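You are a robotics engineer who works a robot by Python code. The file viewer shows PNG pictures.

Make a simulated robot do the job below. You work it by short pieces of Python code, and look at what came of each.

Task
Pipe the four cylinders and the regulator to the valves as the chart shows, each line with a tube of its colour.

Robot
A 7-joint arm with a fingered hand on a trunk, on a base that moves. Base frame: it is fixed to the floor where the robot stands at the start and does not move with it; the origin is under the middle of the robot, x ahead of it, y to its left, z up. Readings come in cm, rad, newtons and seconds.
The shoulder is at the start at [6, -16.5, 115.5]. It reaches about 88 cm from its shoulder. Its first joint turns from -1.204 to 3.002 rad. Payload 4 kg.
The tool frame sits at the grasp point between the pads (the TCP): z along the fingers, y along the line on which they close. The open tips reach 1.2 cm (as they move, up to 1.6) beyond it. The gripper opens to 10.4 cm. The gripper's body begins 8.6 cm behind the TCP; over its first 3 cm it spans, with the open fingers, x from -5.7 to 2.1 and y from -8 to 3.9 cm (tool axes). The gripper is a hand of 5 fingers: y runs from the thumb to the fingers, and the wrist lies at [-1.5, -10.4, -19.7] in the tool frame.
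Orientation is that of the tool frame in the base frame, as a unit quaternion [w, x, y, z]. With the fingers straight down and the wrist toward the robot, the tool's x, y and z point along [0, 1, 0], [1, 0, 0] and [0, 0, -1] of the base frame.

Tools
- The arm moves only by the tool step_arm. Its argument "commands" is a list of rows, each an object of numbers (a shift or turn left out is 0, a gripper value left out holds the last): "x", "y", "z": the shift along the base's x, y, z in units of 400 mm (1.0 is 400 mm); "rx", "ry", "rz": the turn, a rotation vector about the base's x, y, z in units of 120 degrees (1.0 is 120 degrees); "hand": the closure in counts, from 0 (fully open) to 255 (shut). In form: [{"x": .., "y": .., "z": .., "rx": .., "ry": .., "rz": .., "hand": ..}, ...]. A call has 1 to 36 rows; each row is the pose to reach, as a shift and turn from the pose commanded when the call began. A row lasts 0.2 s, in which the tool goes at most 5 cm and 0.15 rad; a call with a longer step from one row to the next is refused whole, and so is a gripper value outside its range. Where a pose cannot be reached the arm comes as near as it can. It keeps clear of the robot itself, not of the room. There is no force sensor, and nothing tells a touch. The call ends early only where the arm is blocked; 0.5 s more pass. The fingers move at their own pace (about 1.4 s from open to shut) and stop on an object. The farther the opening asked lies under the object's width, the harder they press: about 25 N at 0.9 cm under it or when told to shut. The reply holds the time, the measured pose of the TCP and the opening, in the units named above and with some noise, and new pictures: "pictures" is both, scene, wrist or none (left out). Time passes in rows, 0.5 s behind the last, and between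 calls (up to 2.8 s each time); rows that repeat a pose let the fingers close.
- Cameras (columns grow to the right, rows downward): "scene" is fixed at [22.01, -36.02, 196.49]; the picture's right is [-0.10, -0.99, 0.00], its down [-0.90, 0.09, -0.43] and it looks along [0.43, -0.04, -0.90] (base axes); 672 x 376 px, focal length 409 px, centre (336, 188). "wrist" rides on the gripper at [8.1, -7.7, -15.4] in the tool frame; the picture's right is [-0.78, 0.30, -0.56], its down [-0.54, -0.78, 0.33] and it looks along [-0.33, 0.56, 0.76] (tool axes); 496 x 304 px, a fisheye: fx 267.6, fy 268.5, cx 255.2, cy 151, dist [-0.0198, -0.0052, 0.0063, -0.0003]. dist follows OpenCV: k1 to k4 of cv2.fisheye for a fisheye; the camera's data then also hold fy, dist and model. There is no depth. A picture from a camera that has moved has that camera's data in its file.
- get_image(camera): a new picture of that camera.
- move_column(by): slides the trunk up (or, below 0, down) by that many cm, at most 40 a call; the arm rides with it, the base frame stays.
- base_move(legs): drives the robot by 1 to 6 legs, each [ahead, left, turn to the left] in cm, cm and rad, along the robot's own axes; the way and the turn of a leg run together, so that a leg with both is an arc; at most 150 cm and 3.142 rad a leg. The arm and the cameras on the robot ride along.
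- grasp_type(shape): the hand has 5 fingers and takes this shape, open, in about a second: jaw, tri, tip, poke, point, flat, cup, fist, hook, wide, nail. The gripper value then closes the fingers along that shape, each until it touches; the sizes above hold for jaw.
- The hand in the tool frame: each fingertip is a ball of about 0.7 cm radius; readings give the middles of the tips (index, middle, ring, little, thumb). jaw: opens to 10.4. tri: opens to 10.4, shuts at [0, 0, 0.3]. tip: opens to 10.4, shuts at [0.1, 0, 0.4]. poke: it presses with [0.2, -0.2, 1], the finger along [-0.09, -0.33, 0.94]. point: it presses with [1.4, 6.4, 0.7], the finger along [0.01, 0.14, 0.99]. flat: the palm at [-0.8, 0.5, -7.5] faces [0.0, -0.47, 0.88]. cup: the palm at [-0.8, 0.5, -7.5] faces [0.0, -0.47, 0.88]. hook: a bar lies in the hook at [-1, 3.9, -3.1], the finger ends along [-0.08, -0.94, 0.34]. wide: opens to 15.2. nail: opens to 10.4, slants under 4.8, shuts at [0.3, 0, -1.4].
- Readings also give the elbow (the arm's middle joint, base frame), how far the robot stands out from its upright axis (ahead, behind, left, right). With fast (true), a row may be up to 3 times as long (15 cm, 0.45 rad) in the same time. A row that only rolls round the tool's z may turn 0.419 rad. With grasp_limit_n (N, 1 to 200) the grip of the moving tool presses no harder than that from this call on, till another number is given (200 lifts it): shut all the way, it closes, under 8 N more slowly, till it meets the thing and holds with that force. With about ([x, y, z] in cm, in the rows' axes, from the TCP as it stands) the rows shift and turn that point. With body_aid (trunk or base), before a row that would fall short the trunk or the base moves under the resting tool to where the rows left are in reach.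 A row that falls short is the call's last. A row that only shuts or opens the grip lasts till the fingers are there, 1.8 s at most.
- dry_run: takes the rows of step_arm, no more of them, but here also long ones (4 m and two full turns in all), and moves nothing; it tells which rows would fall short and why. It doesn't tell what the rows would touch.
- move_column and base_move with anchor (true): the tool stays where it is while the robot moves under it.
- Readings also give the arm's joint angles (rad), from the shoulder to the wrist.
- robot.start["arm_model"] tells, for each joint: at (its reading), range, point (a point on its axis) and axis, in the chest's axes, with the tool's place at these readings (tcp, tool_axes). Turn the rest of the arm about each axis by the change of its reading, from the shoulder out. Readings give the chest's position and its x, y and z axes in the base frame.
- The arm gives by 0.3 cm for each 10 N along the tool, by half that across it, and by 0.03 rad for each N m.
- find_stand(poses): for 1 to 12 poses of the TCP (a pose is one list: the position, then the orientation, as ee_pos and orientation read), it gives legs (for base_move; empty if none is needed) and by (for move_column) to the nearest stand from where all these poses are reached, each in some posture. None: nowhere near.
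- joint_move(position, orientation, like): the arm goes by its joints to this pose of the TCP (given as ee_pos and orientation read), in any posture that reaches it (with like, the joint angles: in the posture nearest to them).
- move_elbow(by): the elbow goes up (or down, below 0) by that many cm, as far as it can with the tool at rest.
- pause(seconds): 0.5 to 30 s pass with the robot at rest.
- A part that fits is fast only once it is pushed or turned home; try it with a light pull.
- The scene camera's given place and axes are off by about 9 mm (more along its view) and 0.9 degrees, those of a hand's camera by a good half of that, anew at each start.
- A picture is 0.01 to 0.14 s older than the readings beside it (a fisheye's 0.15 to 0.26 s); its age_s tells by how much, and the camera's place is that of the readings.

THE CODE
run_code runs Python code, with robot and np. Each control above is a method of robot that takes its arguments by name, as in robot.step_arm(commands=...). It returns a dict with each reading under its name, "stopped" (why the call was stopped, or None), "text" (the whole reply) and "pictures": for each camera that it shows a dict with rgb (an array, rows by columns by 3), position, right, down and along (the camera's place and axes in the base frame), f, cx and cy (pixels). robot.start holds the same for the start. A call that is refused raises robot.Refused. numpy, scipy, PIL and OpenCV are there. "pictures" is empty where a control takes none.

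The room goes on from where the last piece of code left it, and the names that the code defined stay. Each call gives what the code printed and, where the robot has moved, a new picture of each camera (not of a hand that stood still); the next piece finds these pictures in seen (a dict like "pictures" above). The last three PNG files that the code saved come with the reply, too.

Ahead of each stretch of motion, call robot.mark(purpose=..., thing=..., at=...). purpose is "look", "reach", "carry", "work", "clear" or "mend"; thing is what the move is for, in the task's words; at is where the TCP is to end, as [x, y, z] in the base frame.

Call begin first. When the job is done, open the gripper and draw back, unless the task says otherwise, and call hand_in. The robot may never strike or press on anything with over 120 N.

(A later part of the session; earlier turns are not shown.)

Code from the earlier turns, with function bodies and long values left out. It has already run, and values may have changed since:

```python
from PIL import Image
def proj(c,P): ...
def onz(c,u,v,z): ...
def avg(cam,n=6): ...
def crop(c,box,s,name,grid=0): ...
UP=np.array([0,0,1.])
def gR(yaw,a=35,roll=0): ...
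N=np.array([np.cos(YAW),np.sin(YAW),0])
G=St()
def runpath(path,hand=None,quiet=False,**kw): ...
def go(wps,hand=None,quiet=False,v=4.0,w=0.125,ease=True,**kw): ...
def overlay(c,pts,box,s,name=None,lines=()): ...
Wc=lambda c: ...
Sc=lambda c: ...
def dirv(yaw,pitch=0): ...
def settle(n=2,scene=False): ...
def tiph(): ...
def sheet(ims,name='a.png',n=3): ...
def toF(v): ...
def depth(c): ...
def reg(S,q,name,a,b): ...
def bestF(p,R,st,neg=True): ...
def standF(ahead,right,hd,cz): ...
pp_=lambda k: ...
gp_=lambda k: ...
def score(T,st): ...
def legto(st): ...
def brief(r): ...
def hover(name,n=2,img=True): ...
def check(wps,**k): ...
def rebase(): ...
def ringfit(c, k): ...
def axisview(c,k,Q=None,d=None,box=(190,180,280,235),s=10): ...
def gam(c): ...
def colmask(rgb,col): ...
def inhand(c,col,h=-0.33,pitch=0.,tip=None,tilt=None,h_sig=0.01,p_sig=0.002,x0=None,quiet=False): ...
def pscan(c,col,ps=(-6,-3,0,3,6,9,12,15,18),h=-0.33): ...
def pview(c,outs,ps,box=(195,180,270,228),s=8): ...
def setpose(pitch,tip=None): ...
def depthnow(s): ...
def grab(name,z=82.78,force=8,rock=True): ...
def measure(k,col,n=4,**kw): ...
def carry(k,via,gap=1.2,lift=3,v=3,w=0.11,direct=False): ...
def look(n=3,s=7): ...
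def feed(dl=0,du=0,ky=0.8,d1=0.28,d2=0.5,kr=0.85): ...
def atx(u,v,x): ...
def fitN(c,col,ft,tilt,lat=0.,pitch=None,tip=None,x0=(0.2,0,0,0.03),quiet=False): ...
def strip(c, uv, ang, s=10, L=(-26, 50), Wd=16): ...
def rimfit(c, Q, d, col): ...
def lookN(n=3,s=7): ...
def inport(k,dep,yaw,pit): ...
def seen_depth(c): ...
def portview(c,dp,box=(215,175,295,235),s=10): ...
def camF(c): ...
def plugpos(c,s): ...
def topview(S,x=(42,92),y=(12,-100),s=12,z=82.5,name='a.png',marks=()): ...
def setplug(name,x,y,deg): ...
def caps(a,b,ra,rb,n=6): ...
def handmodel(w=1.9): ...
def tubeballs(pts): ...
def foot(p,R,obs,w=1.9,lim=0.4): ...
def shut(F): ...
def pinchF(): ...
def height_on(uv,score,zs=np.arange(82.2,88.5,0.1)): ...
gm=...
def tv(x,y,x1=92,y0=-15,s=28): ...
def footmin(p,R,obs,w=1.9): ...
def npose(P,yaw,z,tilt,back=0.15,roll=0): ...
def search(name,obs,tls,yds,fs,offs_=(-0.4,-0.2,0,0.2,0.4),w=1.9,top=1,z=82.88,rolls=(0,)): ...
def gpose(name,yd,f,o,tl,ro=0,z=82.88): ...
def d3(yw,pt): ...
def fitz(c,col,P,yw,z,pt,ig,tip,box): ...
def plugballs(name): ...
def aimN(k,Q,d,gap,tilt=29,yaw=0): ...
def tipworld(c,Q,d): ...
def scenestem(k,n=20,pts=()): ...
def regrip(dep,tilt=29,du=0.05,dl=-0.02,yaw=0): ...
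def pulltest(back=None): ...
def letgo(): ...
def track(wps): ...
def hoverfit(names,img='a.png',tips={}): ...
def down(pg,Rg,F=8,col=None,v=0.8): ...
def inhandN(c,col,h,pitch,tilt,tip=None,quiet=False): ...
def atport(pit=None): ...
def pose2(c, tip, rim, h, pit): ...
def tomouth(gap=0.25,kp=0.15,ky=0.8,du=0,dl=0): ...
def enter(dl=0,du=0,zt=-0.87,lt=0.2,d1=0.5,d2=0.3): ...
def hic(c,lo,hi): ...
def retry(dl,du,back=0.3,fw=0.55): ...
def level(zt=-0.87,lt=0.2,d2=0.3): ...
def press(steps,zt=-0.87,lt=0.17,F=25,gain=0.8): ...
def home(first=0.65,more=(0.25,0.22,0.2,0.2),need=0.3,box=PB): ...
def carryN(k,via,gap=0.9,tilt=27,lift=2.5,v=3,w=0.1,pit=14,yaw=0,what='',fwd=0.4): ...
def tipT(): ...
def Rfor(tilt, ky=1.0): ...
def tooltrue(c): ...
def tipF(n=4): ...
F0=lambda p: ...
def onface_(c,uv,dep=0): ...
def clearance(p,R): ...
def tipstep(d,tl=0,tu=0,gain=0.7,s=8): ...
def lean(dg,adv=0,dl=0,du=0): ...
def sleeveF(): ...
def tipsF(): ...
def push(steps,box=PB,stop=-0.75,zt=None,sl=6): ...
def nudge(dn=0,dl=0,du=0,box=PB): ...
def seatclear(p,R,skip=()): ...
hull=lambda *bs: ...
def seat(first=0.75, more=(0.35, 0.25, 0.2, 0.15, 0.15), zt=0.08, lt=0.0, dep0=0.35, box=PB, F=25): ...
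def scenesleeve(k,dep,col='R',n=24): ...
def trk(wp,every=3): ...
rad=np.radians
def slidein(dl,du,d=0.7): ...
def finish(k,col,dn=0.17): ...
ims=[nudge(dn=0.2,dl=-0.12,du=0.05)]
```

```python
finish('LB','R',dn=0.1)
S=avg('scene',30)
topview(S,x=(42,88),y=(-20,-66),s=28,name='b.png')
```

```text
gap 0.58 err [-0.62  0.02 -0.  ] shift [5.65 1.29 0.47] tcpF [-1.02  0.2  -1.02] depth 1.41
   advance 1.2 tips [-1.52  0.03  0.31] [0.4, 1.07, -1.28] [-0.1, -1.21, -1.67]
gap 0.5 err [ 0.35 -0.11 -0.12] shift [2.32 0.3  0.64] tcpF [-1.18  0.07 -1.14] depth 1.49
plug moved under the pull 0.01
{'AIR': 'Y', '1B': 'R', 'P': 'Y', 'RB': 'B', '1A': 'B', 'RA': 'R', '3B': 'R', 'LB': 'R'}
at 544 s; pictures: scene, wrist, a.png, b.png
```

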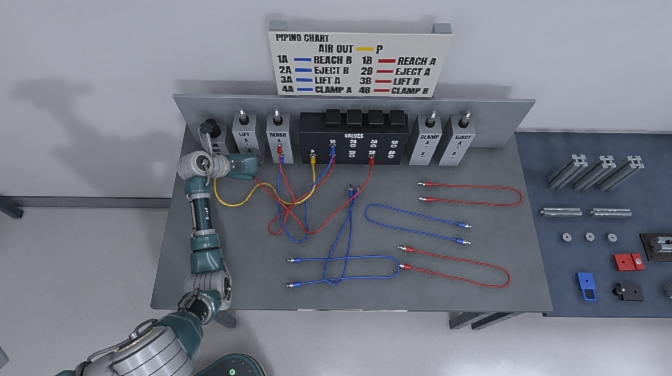

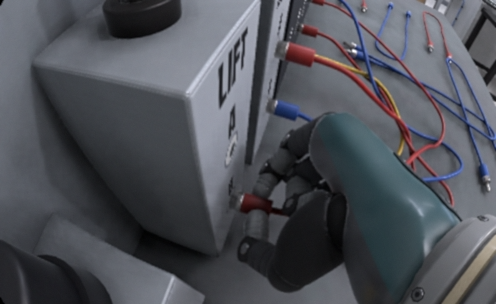

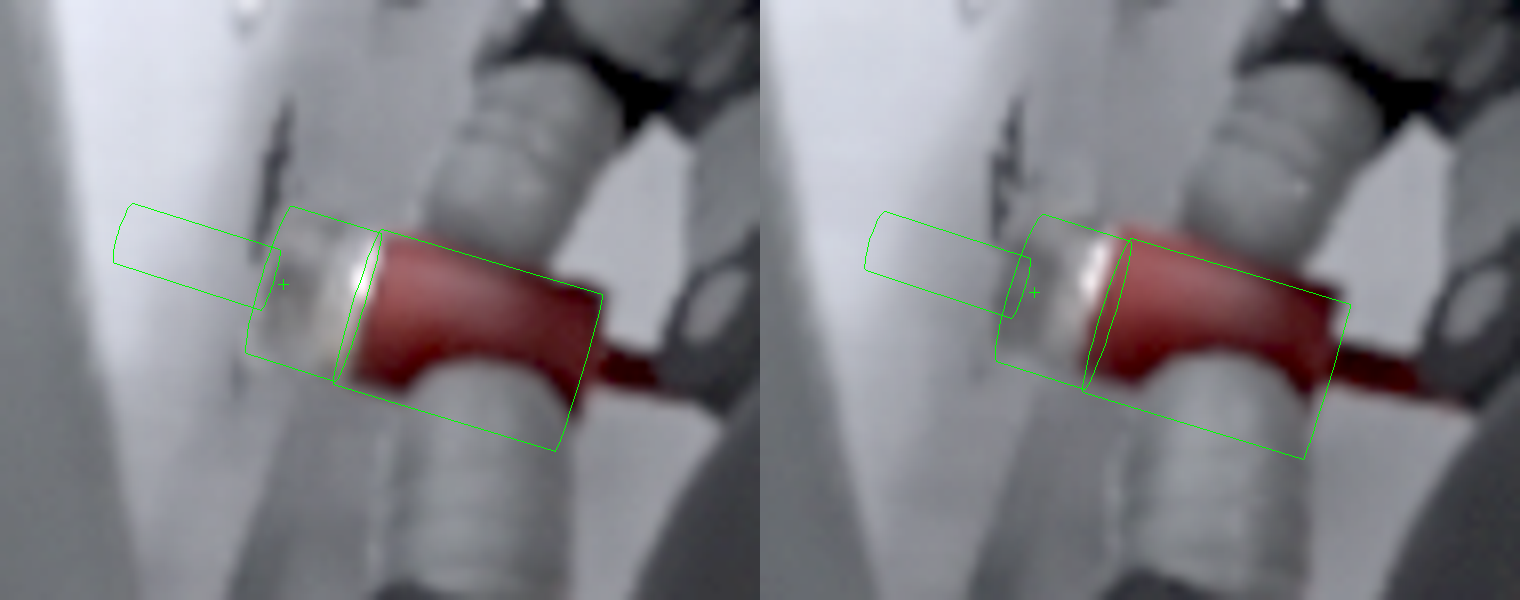

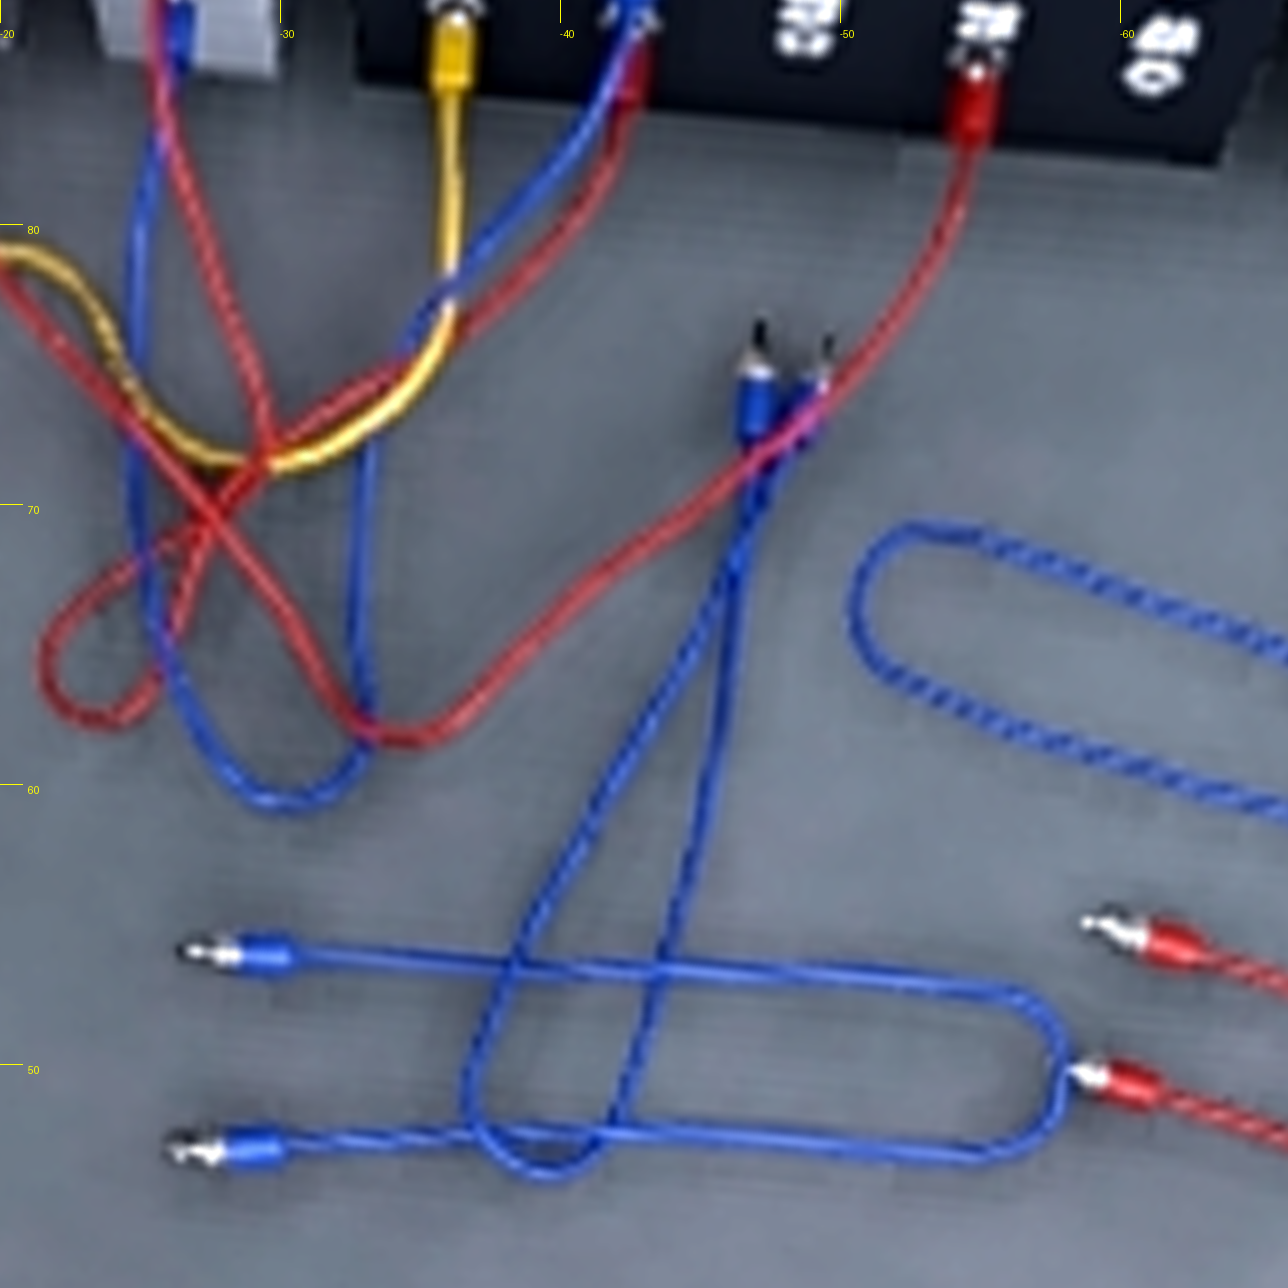

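```python
c=avg('wrist',20);cc=Wc(c);sc_=Sc(S)
def tv2w(u,v,x=(42,88),y=(-20,-66),s=28,z=82.5):return np.array([x[1]-v/s,y[0]-u/s,z])
R1px=[(968,160),(940,255),(880,345),(810,412),(740,470),(660,535),(580,600),(500,670),(420,738)]
ls=[]
for u,v in R1px:
    P=tv2w(u,v);uv=proj(sc_,P);ls.append([proj(cc,onz(sc_,*uv,z)) for z in np.arange(82.2,88.3,1.0)])
im=overlay(gm(c,230),[p for l in ls for p in l],(300,10,440,130),10,None,ls);im.save('a.png')
```

```text
at 544 s; pictures: a.png
```

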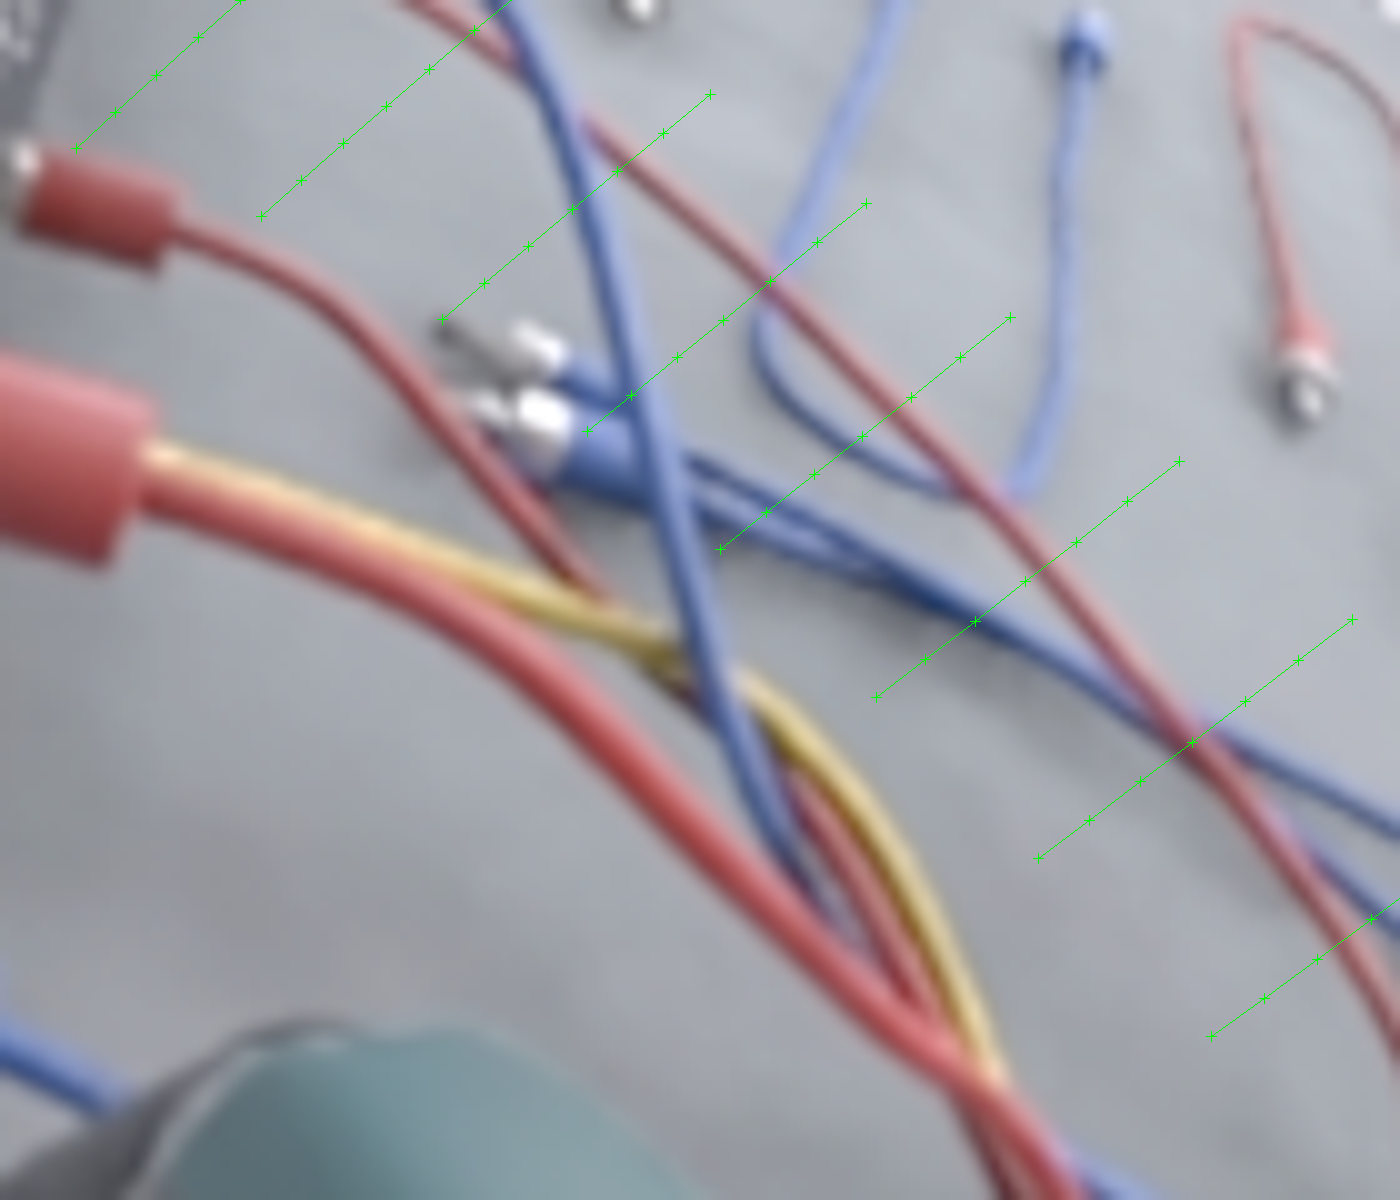

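```python
TP=tv2w(575,838);TP2=tv2w(610,775);print(TP,TP2);TP[2]=82.3
yt=np.arctan2(*(TP2-TP)[1::-1]);print(np.degrees(yt))
pg,Rg=npose(TP,yt,82.75,10,0)
p0=np.array(G.r['ee_pos'])
wp=[(p0+[0,0,2.4]-1.4*N,G.R,1.5),(np.array([72,-22,94.]),gR(rad(-12),26)),(np.array([60,-39,91.]),gR(yt,13)),(pg+[0,0,4.],Rg),(pg+[0,0,1.6],Rg,1.8)]
if check(wp):
    trk(wp+[(pg,Rg),(pg-8*dirv(yt)+[0,0,6],Rg),(pg-16*dirv(yt)+[0,0,1],Rg)],4)
    letgo()
    robot.mark(purpose='reach',thing='blue tube, to draw its plug clear of the one beside it',at=pg.tolist())
    if go(wp):
        c=settle(6);G.c=c;cc=Wc(c)
        overlay(gm(c,200),[proj(cc,TP),proj(cc,TP+2*dirv(yt))],(185,135,315,265),8,'a.png',[[proj(cc,TP+t*dirv(yt)) for t in np.linspace(-3,4,8)]])
```

```text
[ 58.07 -40.54  82.5 ] [ 60.32 -41.79  82.5 ]
-29.054604099077146
16 rows, clearance 1.1 every row is in reach
0 [ 0.44  0.25  0.35  1.41 -0.67 -1.52  1.84] [43.8 -7.6 94.7] 0.0
4 [ 0.3   0.23  0.42  1.81 -0.66 -1.79  1.65] [39.9 -9.4 92.7] 0.0
8 [ 0.14  0.29  0.69  1.97 -0.59 -1.96  1.5 ] [ 36.2 -13.9  92. ] 0.0
12 [ 0.    0.31  0.95  1.84 -0.51 -1.89  1.45] [ 32.4 -16.9  91.8] 0.0
16 [-0.1   0.18  0.98  2.02 -0.5  -1.91  1.44] [ 27.3 -14.7  90.5] 0.0
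20 [-0.28 -0.12  0.97  2.24 -0.5  -1.81  1.5 ] [17.2 -8.6 90.7] 0.0
t 549.1 pos [58.1, -40.55, 82.92] gap 2.29 stopped None q [0.127, 0.175, 1.073, 1.784, -0.67, -1.709, 1.34] elbow [34.32, -11.5, 90.53] chestz 123.64
  err [0.   0.09 0.03] 0.006
at 550 s; pictures: scene, wrist, a.png
```

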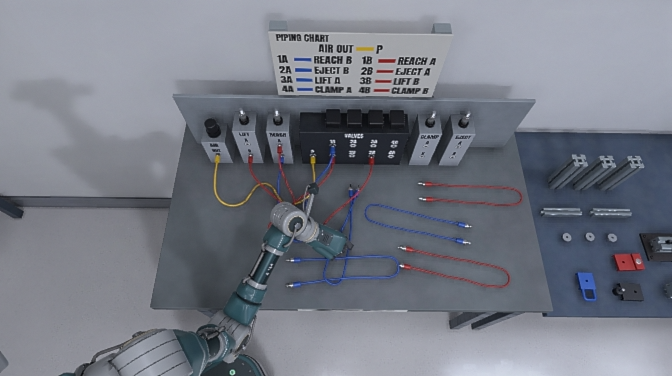

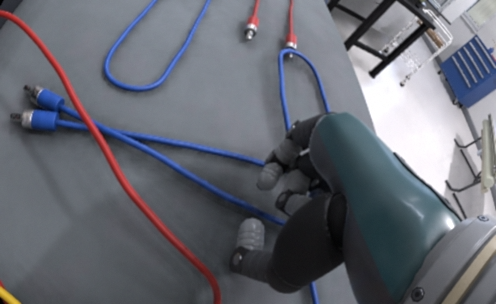

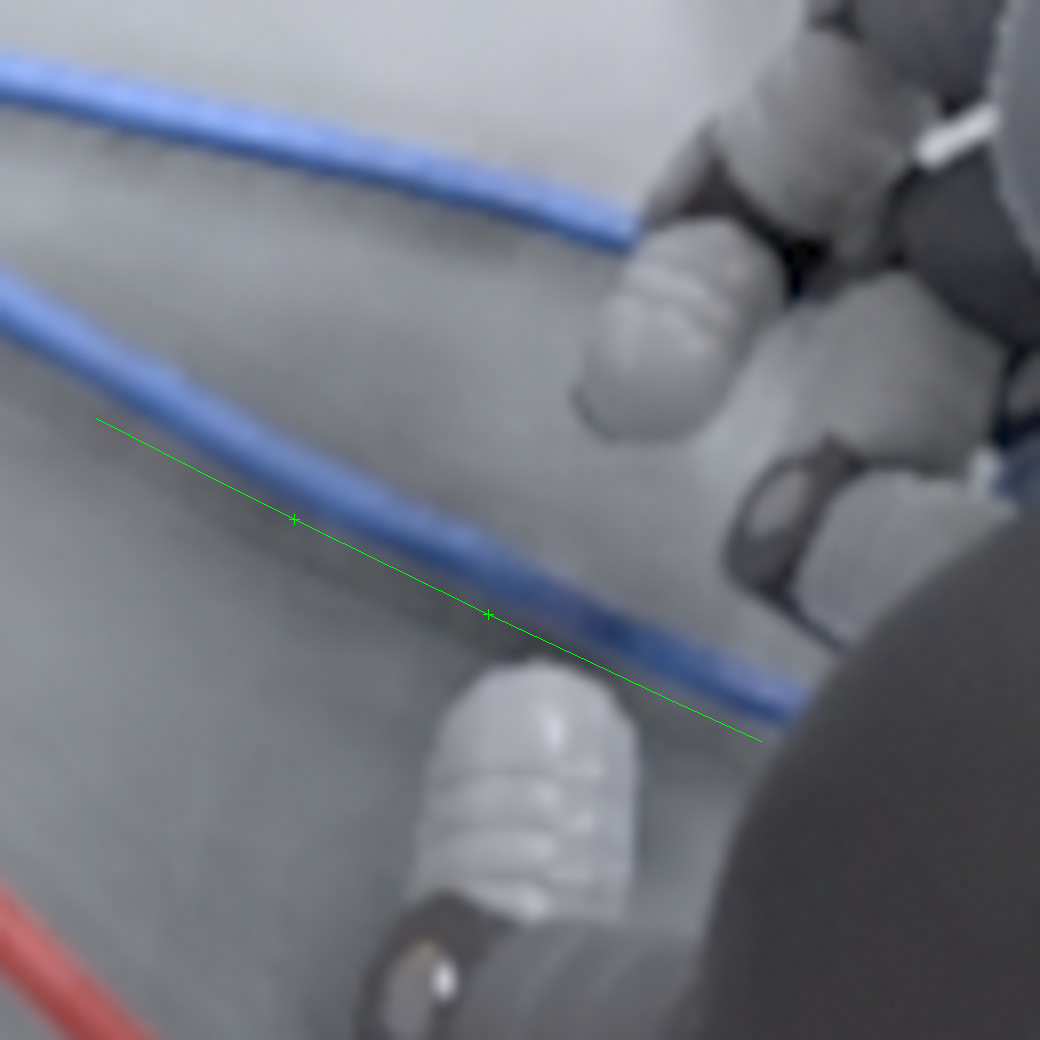

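```python
TPn=TP+0.12*np.cross(dirv(yt),UP)
pg,Rg=npose(TPn,yt,82.8,10,0)
down(pg,Rg,10)
dd=dirv(yt)
wpd=[(G.p-3.5*dd+[0,0,2.5],G.R,1.8),(G.p-8*dd+[0,0,6.5],G.R,2),(G.p-13*dd+[0,0,5],G.R,2),(G.p-15*dd+[0,0,1.0],G.R,1.6)]
check(wpd);trk(wpd,3)
```

```text
down: err [0.   0.04 0.07] tips [82.84, 82.91] [[0.17, 1.89, -1.41], [-0.89, -0.43, -4.71]]
gap 0.01 [82.82, 82.92] [0.69, 0.43, -1.29] [0.45, -1.01, -1.44]
13 rows, clearance 16.4 every row is in reach
0 [ 0.12  0.16  1.08  1.76 -0.66 -1.67  1.36] [ 33.5 -11.   90.8] 0.0
3 [ 0.08  0.1   1.09  1.95 -0.66 -1.77  1.28] [31.2 -9.8 90.2] 0.0
6 [ 0.03  0.03  1.1   2.15 -0.67 -1.86  1.21] [28.8 -8.6 89.8] 0.0
9 [-0.05 -0.12  1.11  2.24 -0.64 -1.79  1.25] [24.1 -5.3 89.7] 0.0
12 [-0.09 -0.2   1.12  2.22 -0.63 -1.7   1.31] [21.7 -3.5 90. ] 0.0
at 554 s; pictures: scene, wrist, a.png
```

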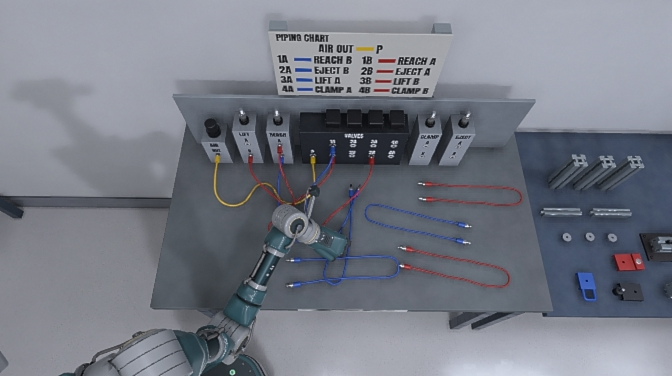

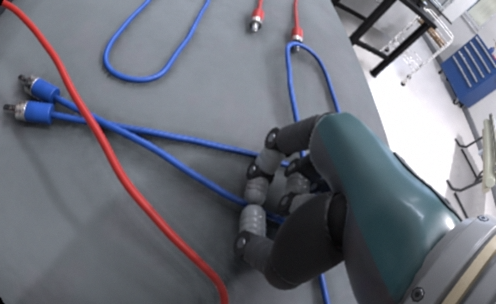

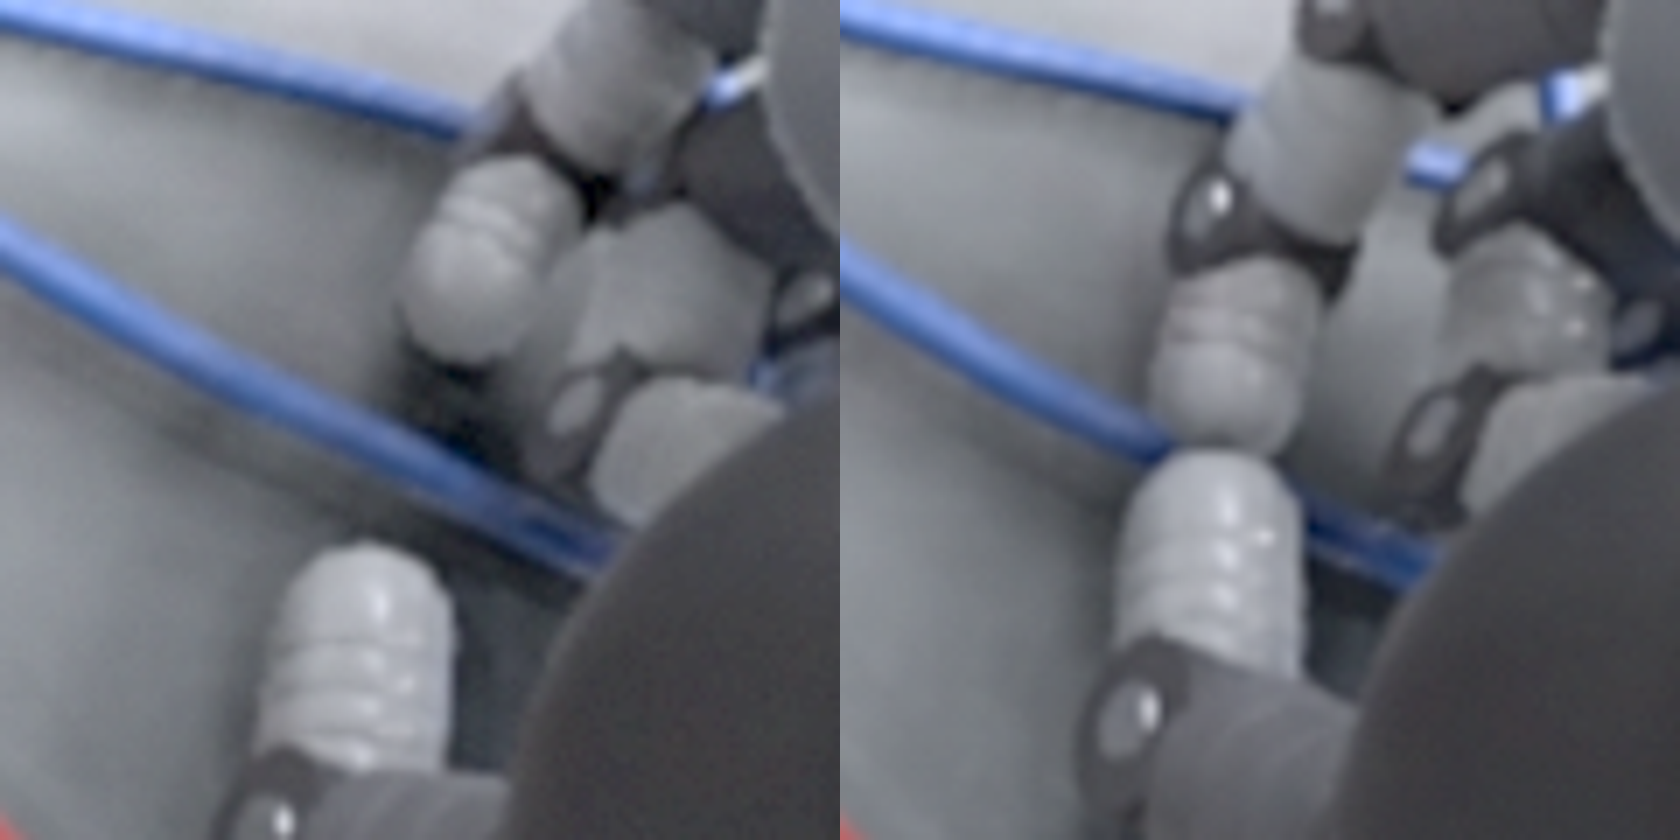

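```python
pA=G.p.copy()
robot.mark(purpose='carry',thing='blue tube, to draw its plug clear of the one beside it',at=(pA-15*dd+[0,0,1]).tolist())
go([(pA-2.0*dd+[0,0,1.6],G.R,1.2)])
c=settle(3);print(G.r['finger_gap'])
Image.fromarray(np.array(crop(gm(c,190),(0,50,330,280),4,None))).save('a.png')
```

```text
t 554.9 pos [56.36, -39.79, 83.06] gap 0.01 stopped None q [0.105, 0.131, 1.084, 1.854, -0.67, -1.721, 1.323] elbow [32.83, -10.82, 90.52] chestz 123.64
  err [0.07 0.04 0.12] 0.006
0.01
at 557 s; pictures: scene, wrist, a.png
```

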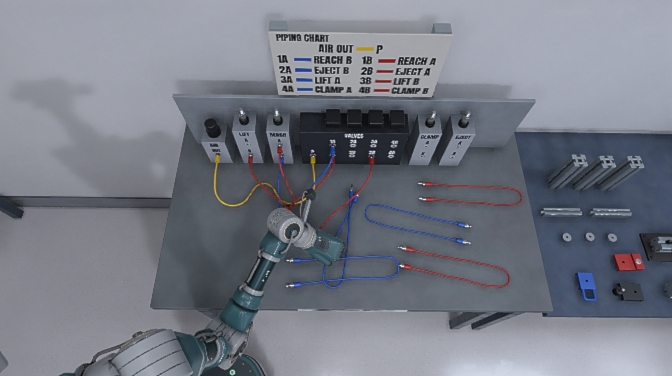

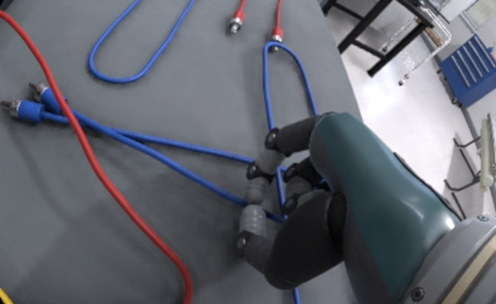

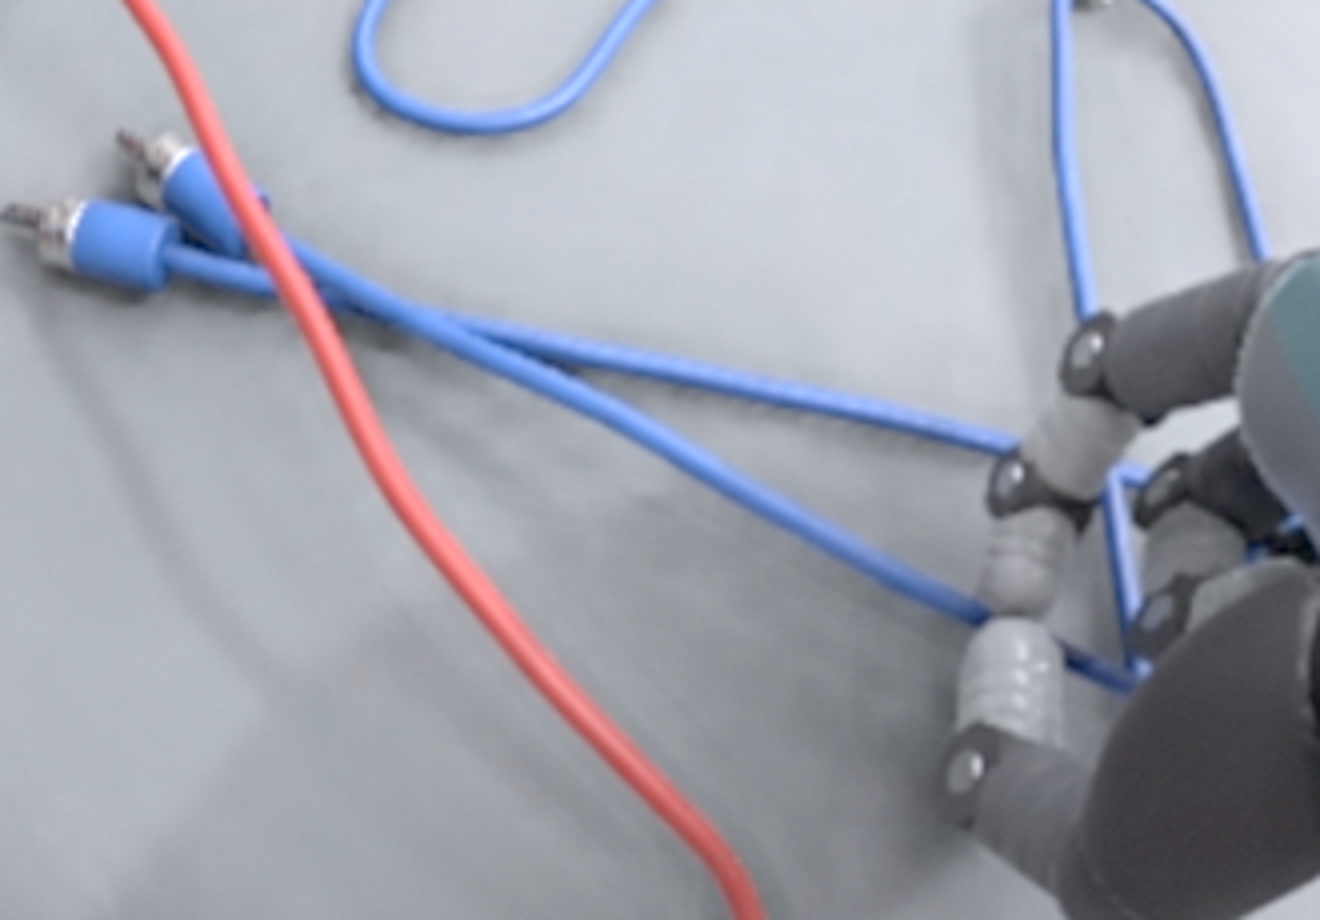

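```python
c=avg('wrist',10);S2=avg('scene',24)
a=np.array(crop(gm(c,190),(240,120,340,304),5,None))
Image.fromarray(a).save('a.png')
topview(S2,x=(42,64),y=(-24,-62),s=36,name='b.png')
topview(S,x=(42,64),y=(-24,-62),s=36,name='c.png')
```

```text
at 569 s; pictures: a.png, b.png, c.png
```

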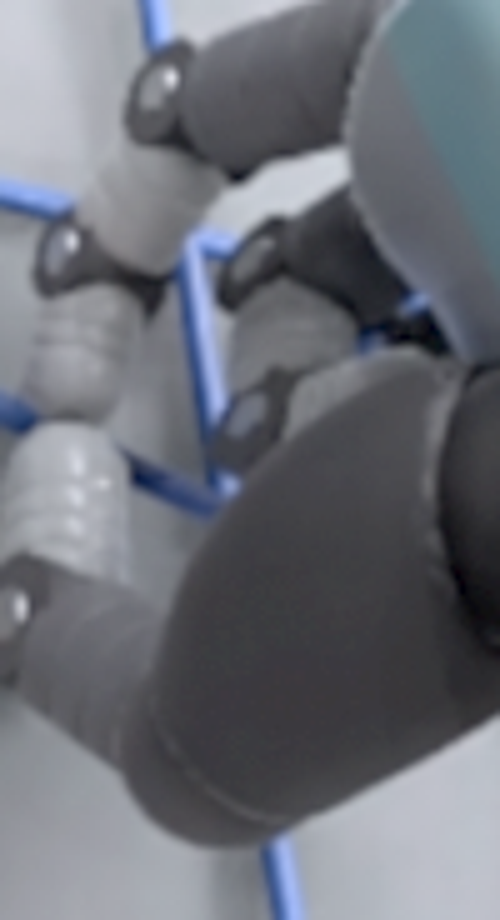

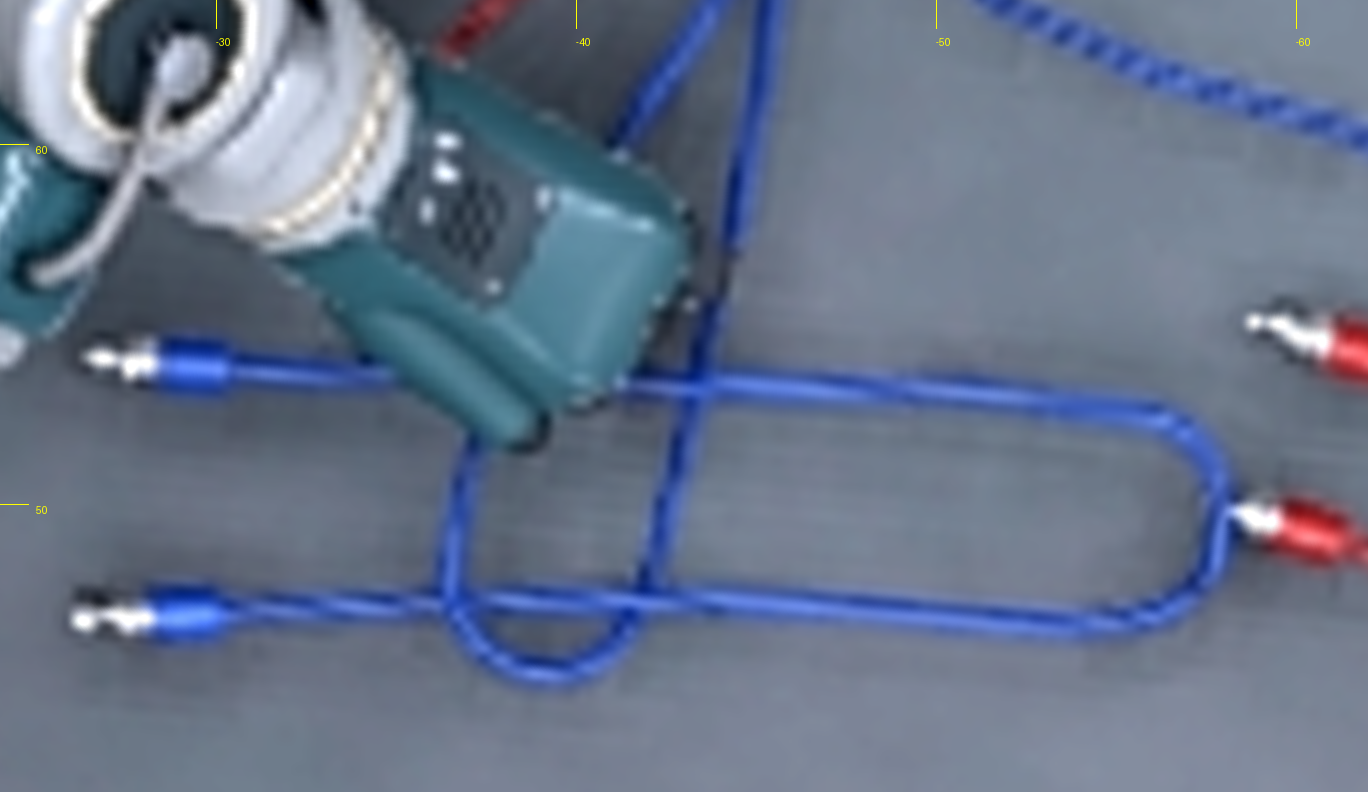

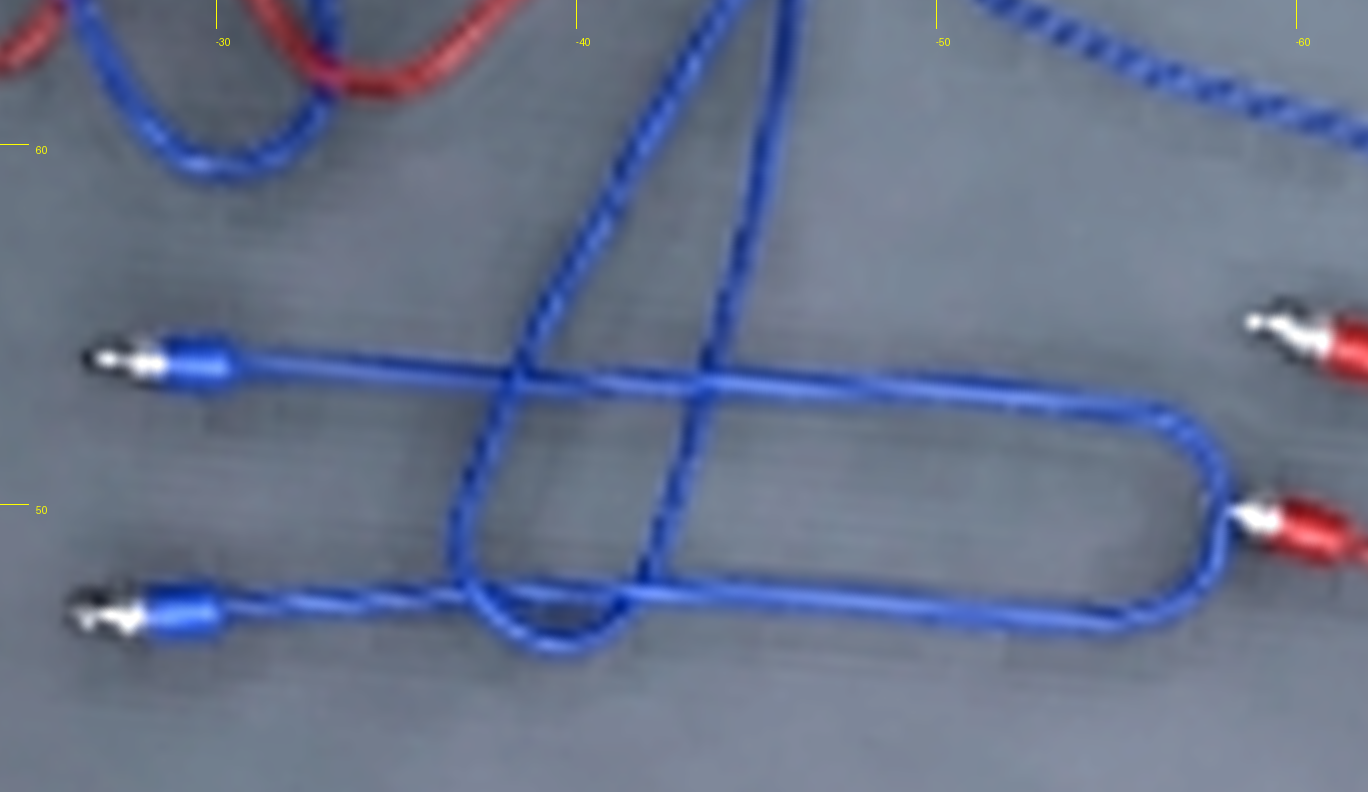

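```python
robot.mark(purpose='carry',thing='blue tube, to draw its plug clear of the one beside it',at=(pA-4.4*dd+[0,0,0.4]).tolist())
go([(pA-3.8*dd+[0,0,2.2],G.R,1.2),(pA-4.4*dd+[0,0,0.4],G.R,1.2)],quiet=True)
runpath([(G.p,G.R)],hand=[218],quiet=True)
ph=pA+5.2*dd+[0,0,1.5]
robot.mark(purpose='reach',thing='blue tube, nearer to its plug',at=(ph-[0,0,1.5]).tolist())
go([(G.p+0.8*dd+[0,0,1.6],G.R,1.5),(ph,G.R,2.5)])
c=settle(6);G.c=c;cc=Wc(c);TPh=TPn+5.2*dd+[0,0,0.3]
overlay(gm(c,200),[proj(cc,TPh)],(100,100,320,270),6,'a.png',[[proj(cc,TPh+t*dd) for t in np.linspace(-3,4,8)]])
print(G.r['finger_gap'],G.r['fingertips'])
```

```text
t 574.4 pos [62.54, -43.31, 82.97] gap 1.61 stopped None q [0.206, 0.304, 1.049, 1.58, -0.67, -1.672, 1.379] elbow [38.54, -13.81, 92.48] chestz 123.65
  err [-0.04  0.01  0.13] 0.006
1.61 [[0.29, 1.52, -1.32], [-0.86, -0.41, -4.82], [-2.5, -0.68, -5.5], [-3.6, -0.79, -6.09], [0.3, -1.57, -1.57]]
at 575 s; pictures: scene, wrist, a.png
```

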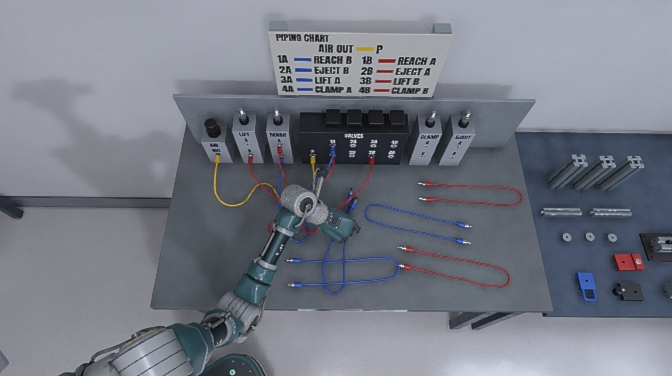

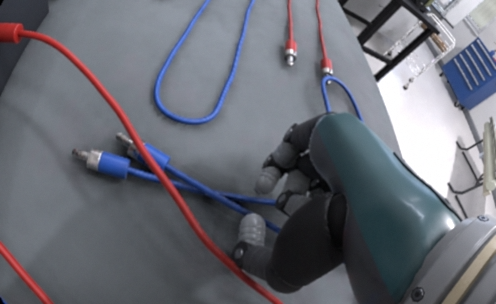

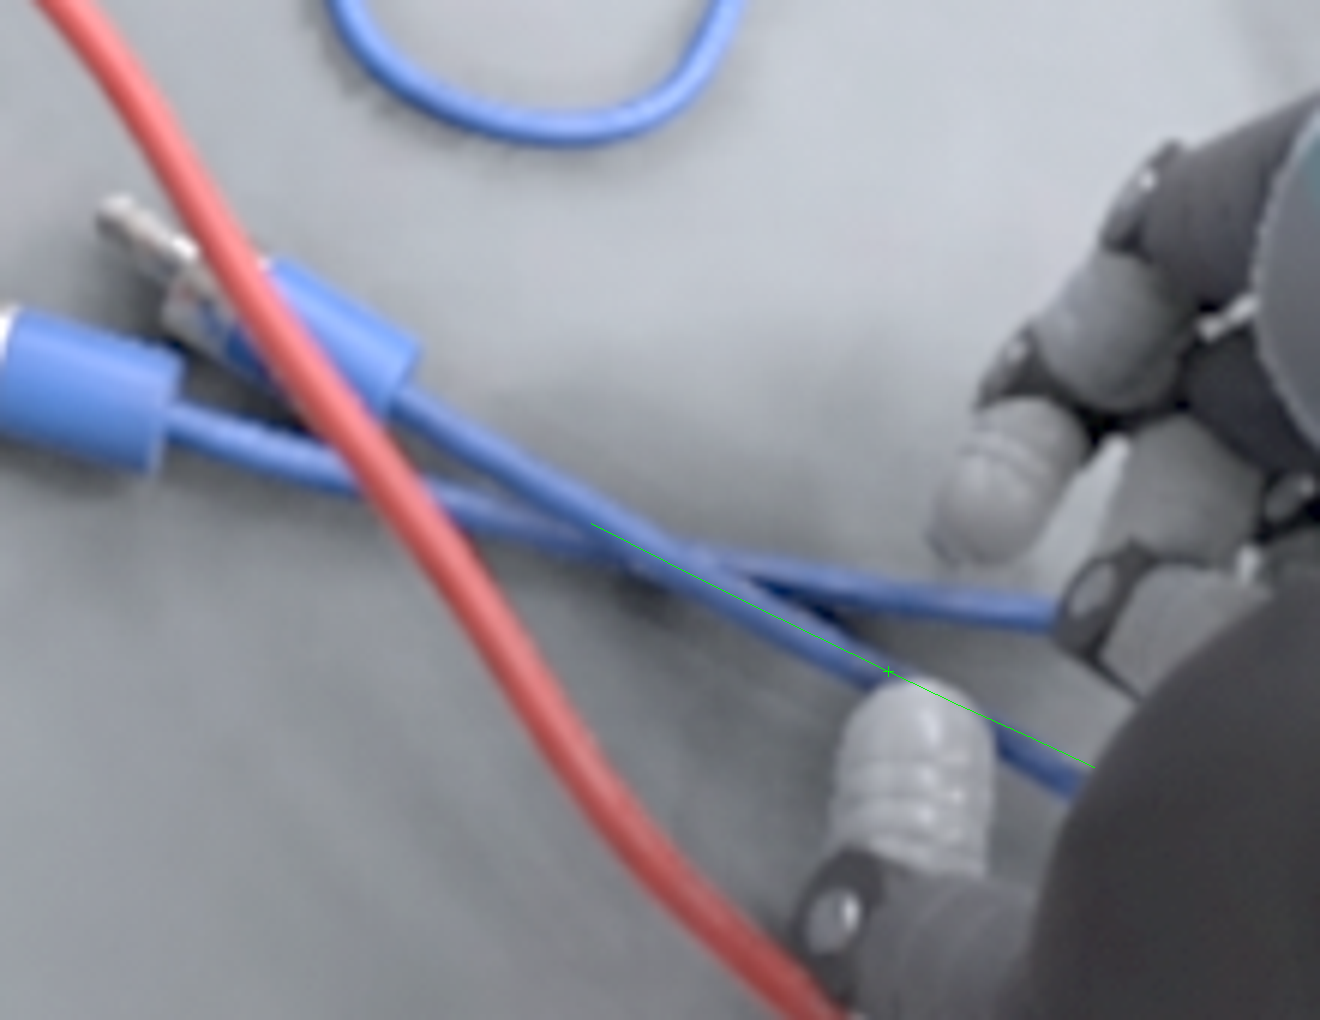

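```python
def px(u,v,box=(100,100),s=6):return (box[0]+u/s-0.5,box[1]+v/s-0.5)
print('B2b sleeve',onz(cc,*px(320,345),82.75),'tip',onz(cc,*px(105,205),82.7))
print('B2a sleeve',onz(cc,*px(75,390),82.7))
for u,v in[(500,465),(680,565),(870,675),(1060,780)]:print('top',onz(cc,*px(u,v),82.75))
for u,v in[(300,455),(520,520),(760,580),(900,600),(1050,615)]:print('under',onz(cc,*px(u,v),82.25))
S2=avg('scene',24);topview(S2,x=(40,80),y=(-24,-62),s=30,name='b.png')
```

```text
B2b sleeve [ 69.23 -47.21  82.75] tip [ 71.92 -48.95  82.7 ]
B2a sleeve [ 72.14 -46.59  82.7 ]
top [ 67.14 -45.77  82.75]
top [ 65.08 -44.54  82.75]
top [ 62.88 -43.11  82.75]
top [ 60.56 -41.59  82.75]
under [ 69.45 -46.04  82.25]
under [ 66.84 -45.27  82.25]
under [ 63.92 -44.48  82.25]
under [ 62.09 -44.15  82.25]
under [ 59.97 -43.84  82.25]
at 575 s; pictures: b.png
```

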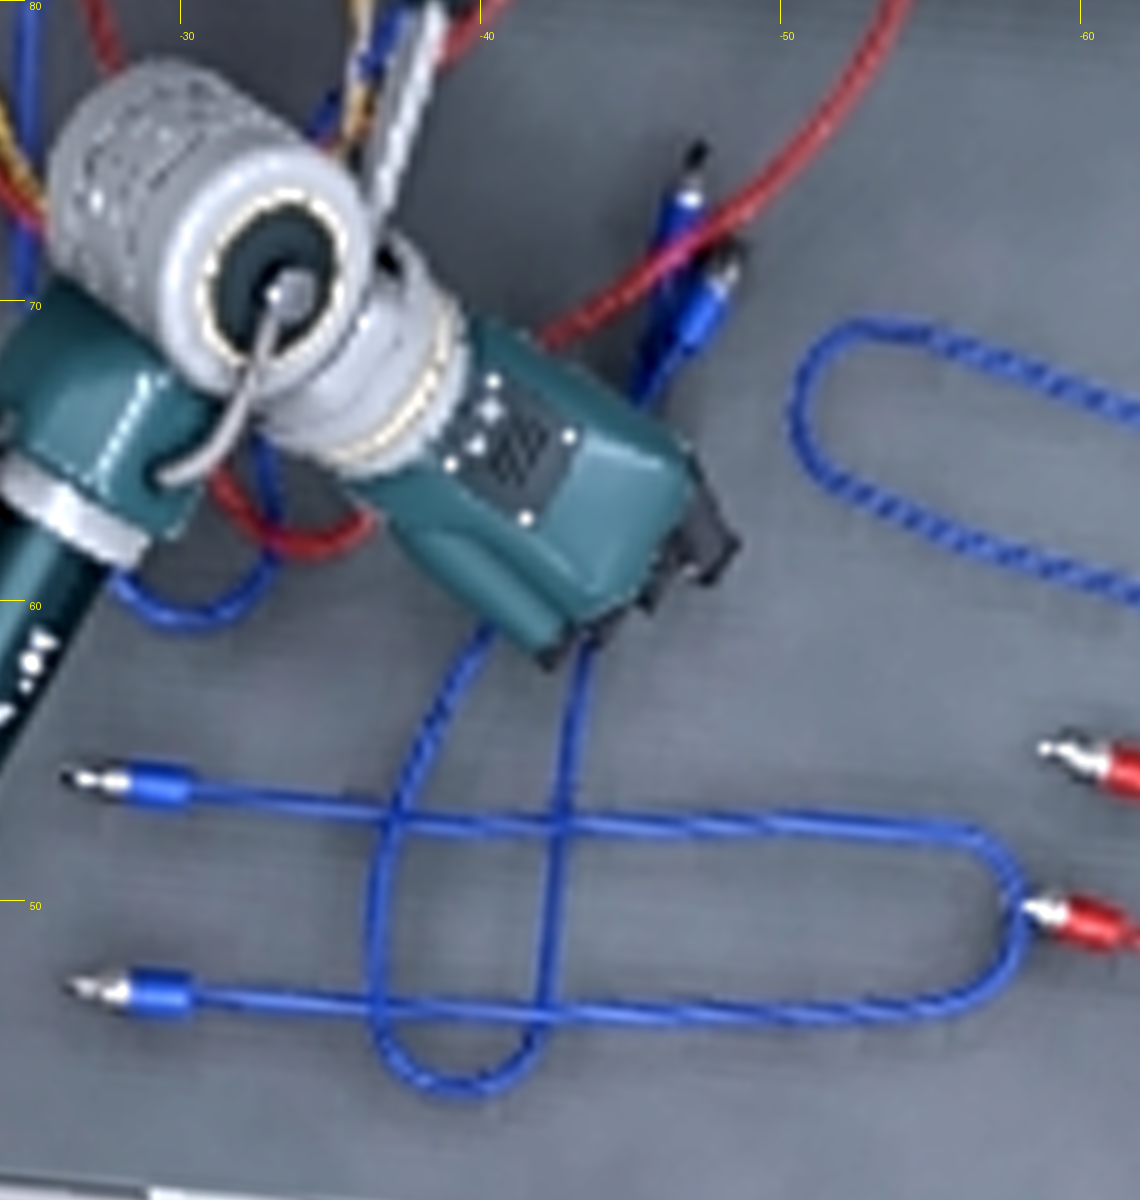

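```python
yt2=rad(-31);left=-np.cross(dirv(yt2),UP)
TPn=np.array([61.2,-42.0,82.7])+0.4*left
pg,Rg=npose(TPn,yt2,82.88,10,0)
robot.mark(purpose='reach',thing='blue tube, nearer to its plug',at=pg.tolist())
go([(pg+[0,0,1.1],Rg,1.5),(pg,Rg,0.8)],quiet=True)
c=settle(2);a=np.array(crop(gm(c,190),(200,140,320,260),7,None));print(tiph(),np.array(G.r['ee_pos'])-G.p)
Image.fromarray(a).save('a.png')
```

```text
[83.04, 83.27] [0.05 0.01 0.26]
at 577 s; pictures: scene, wrist, a.png
```

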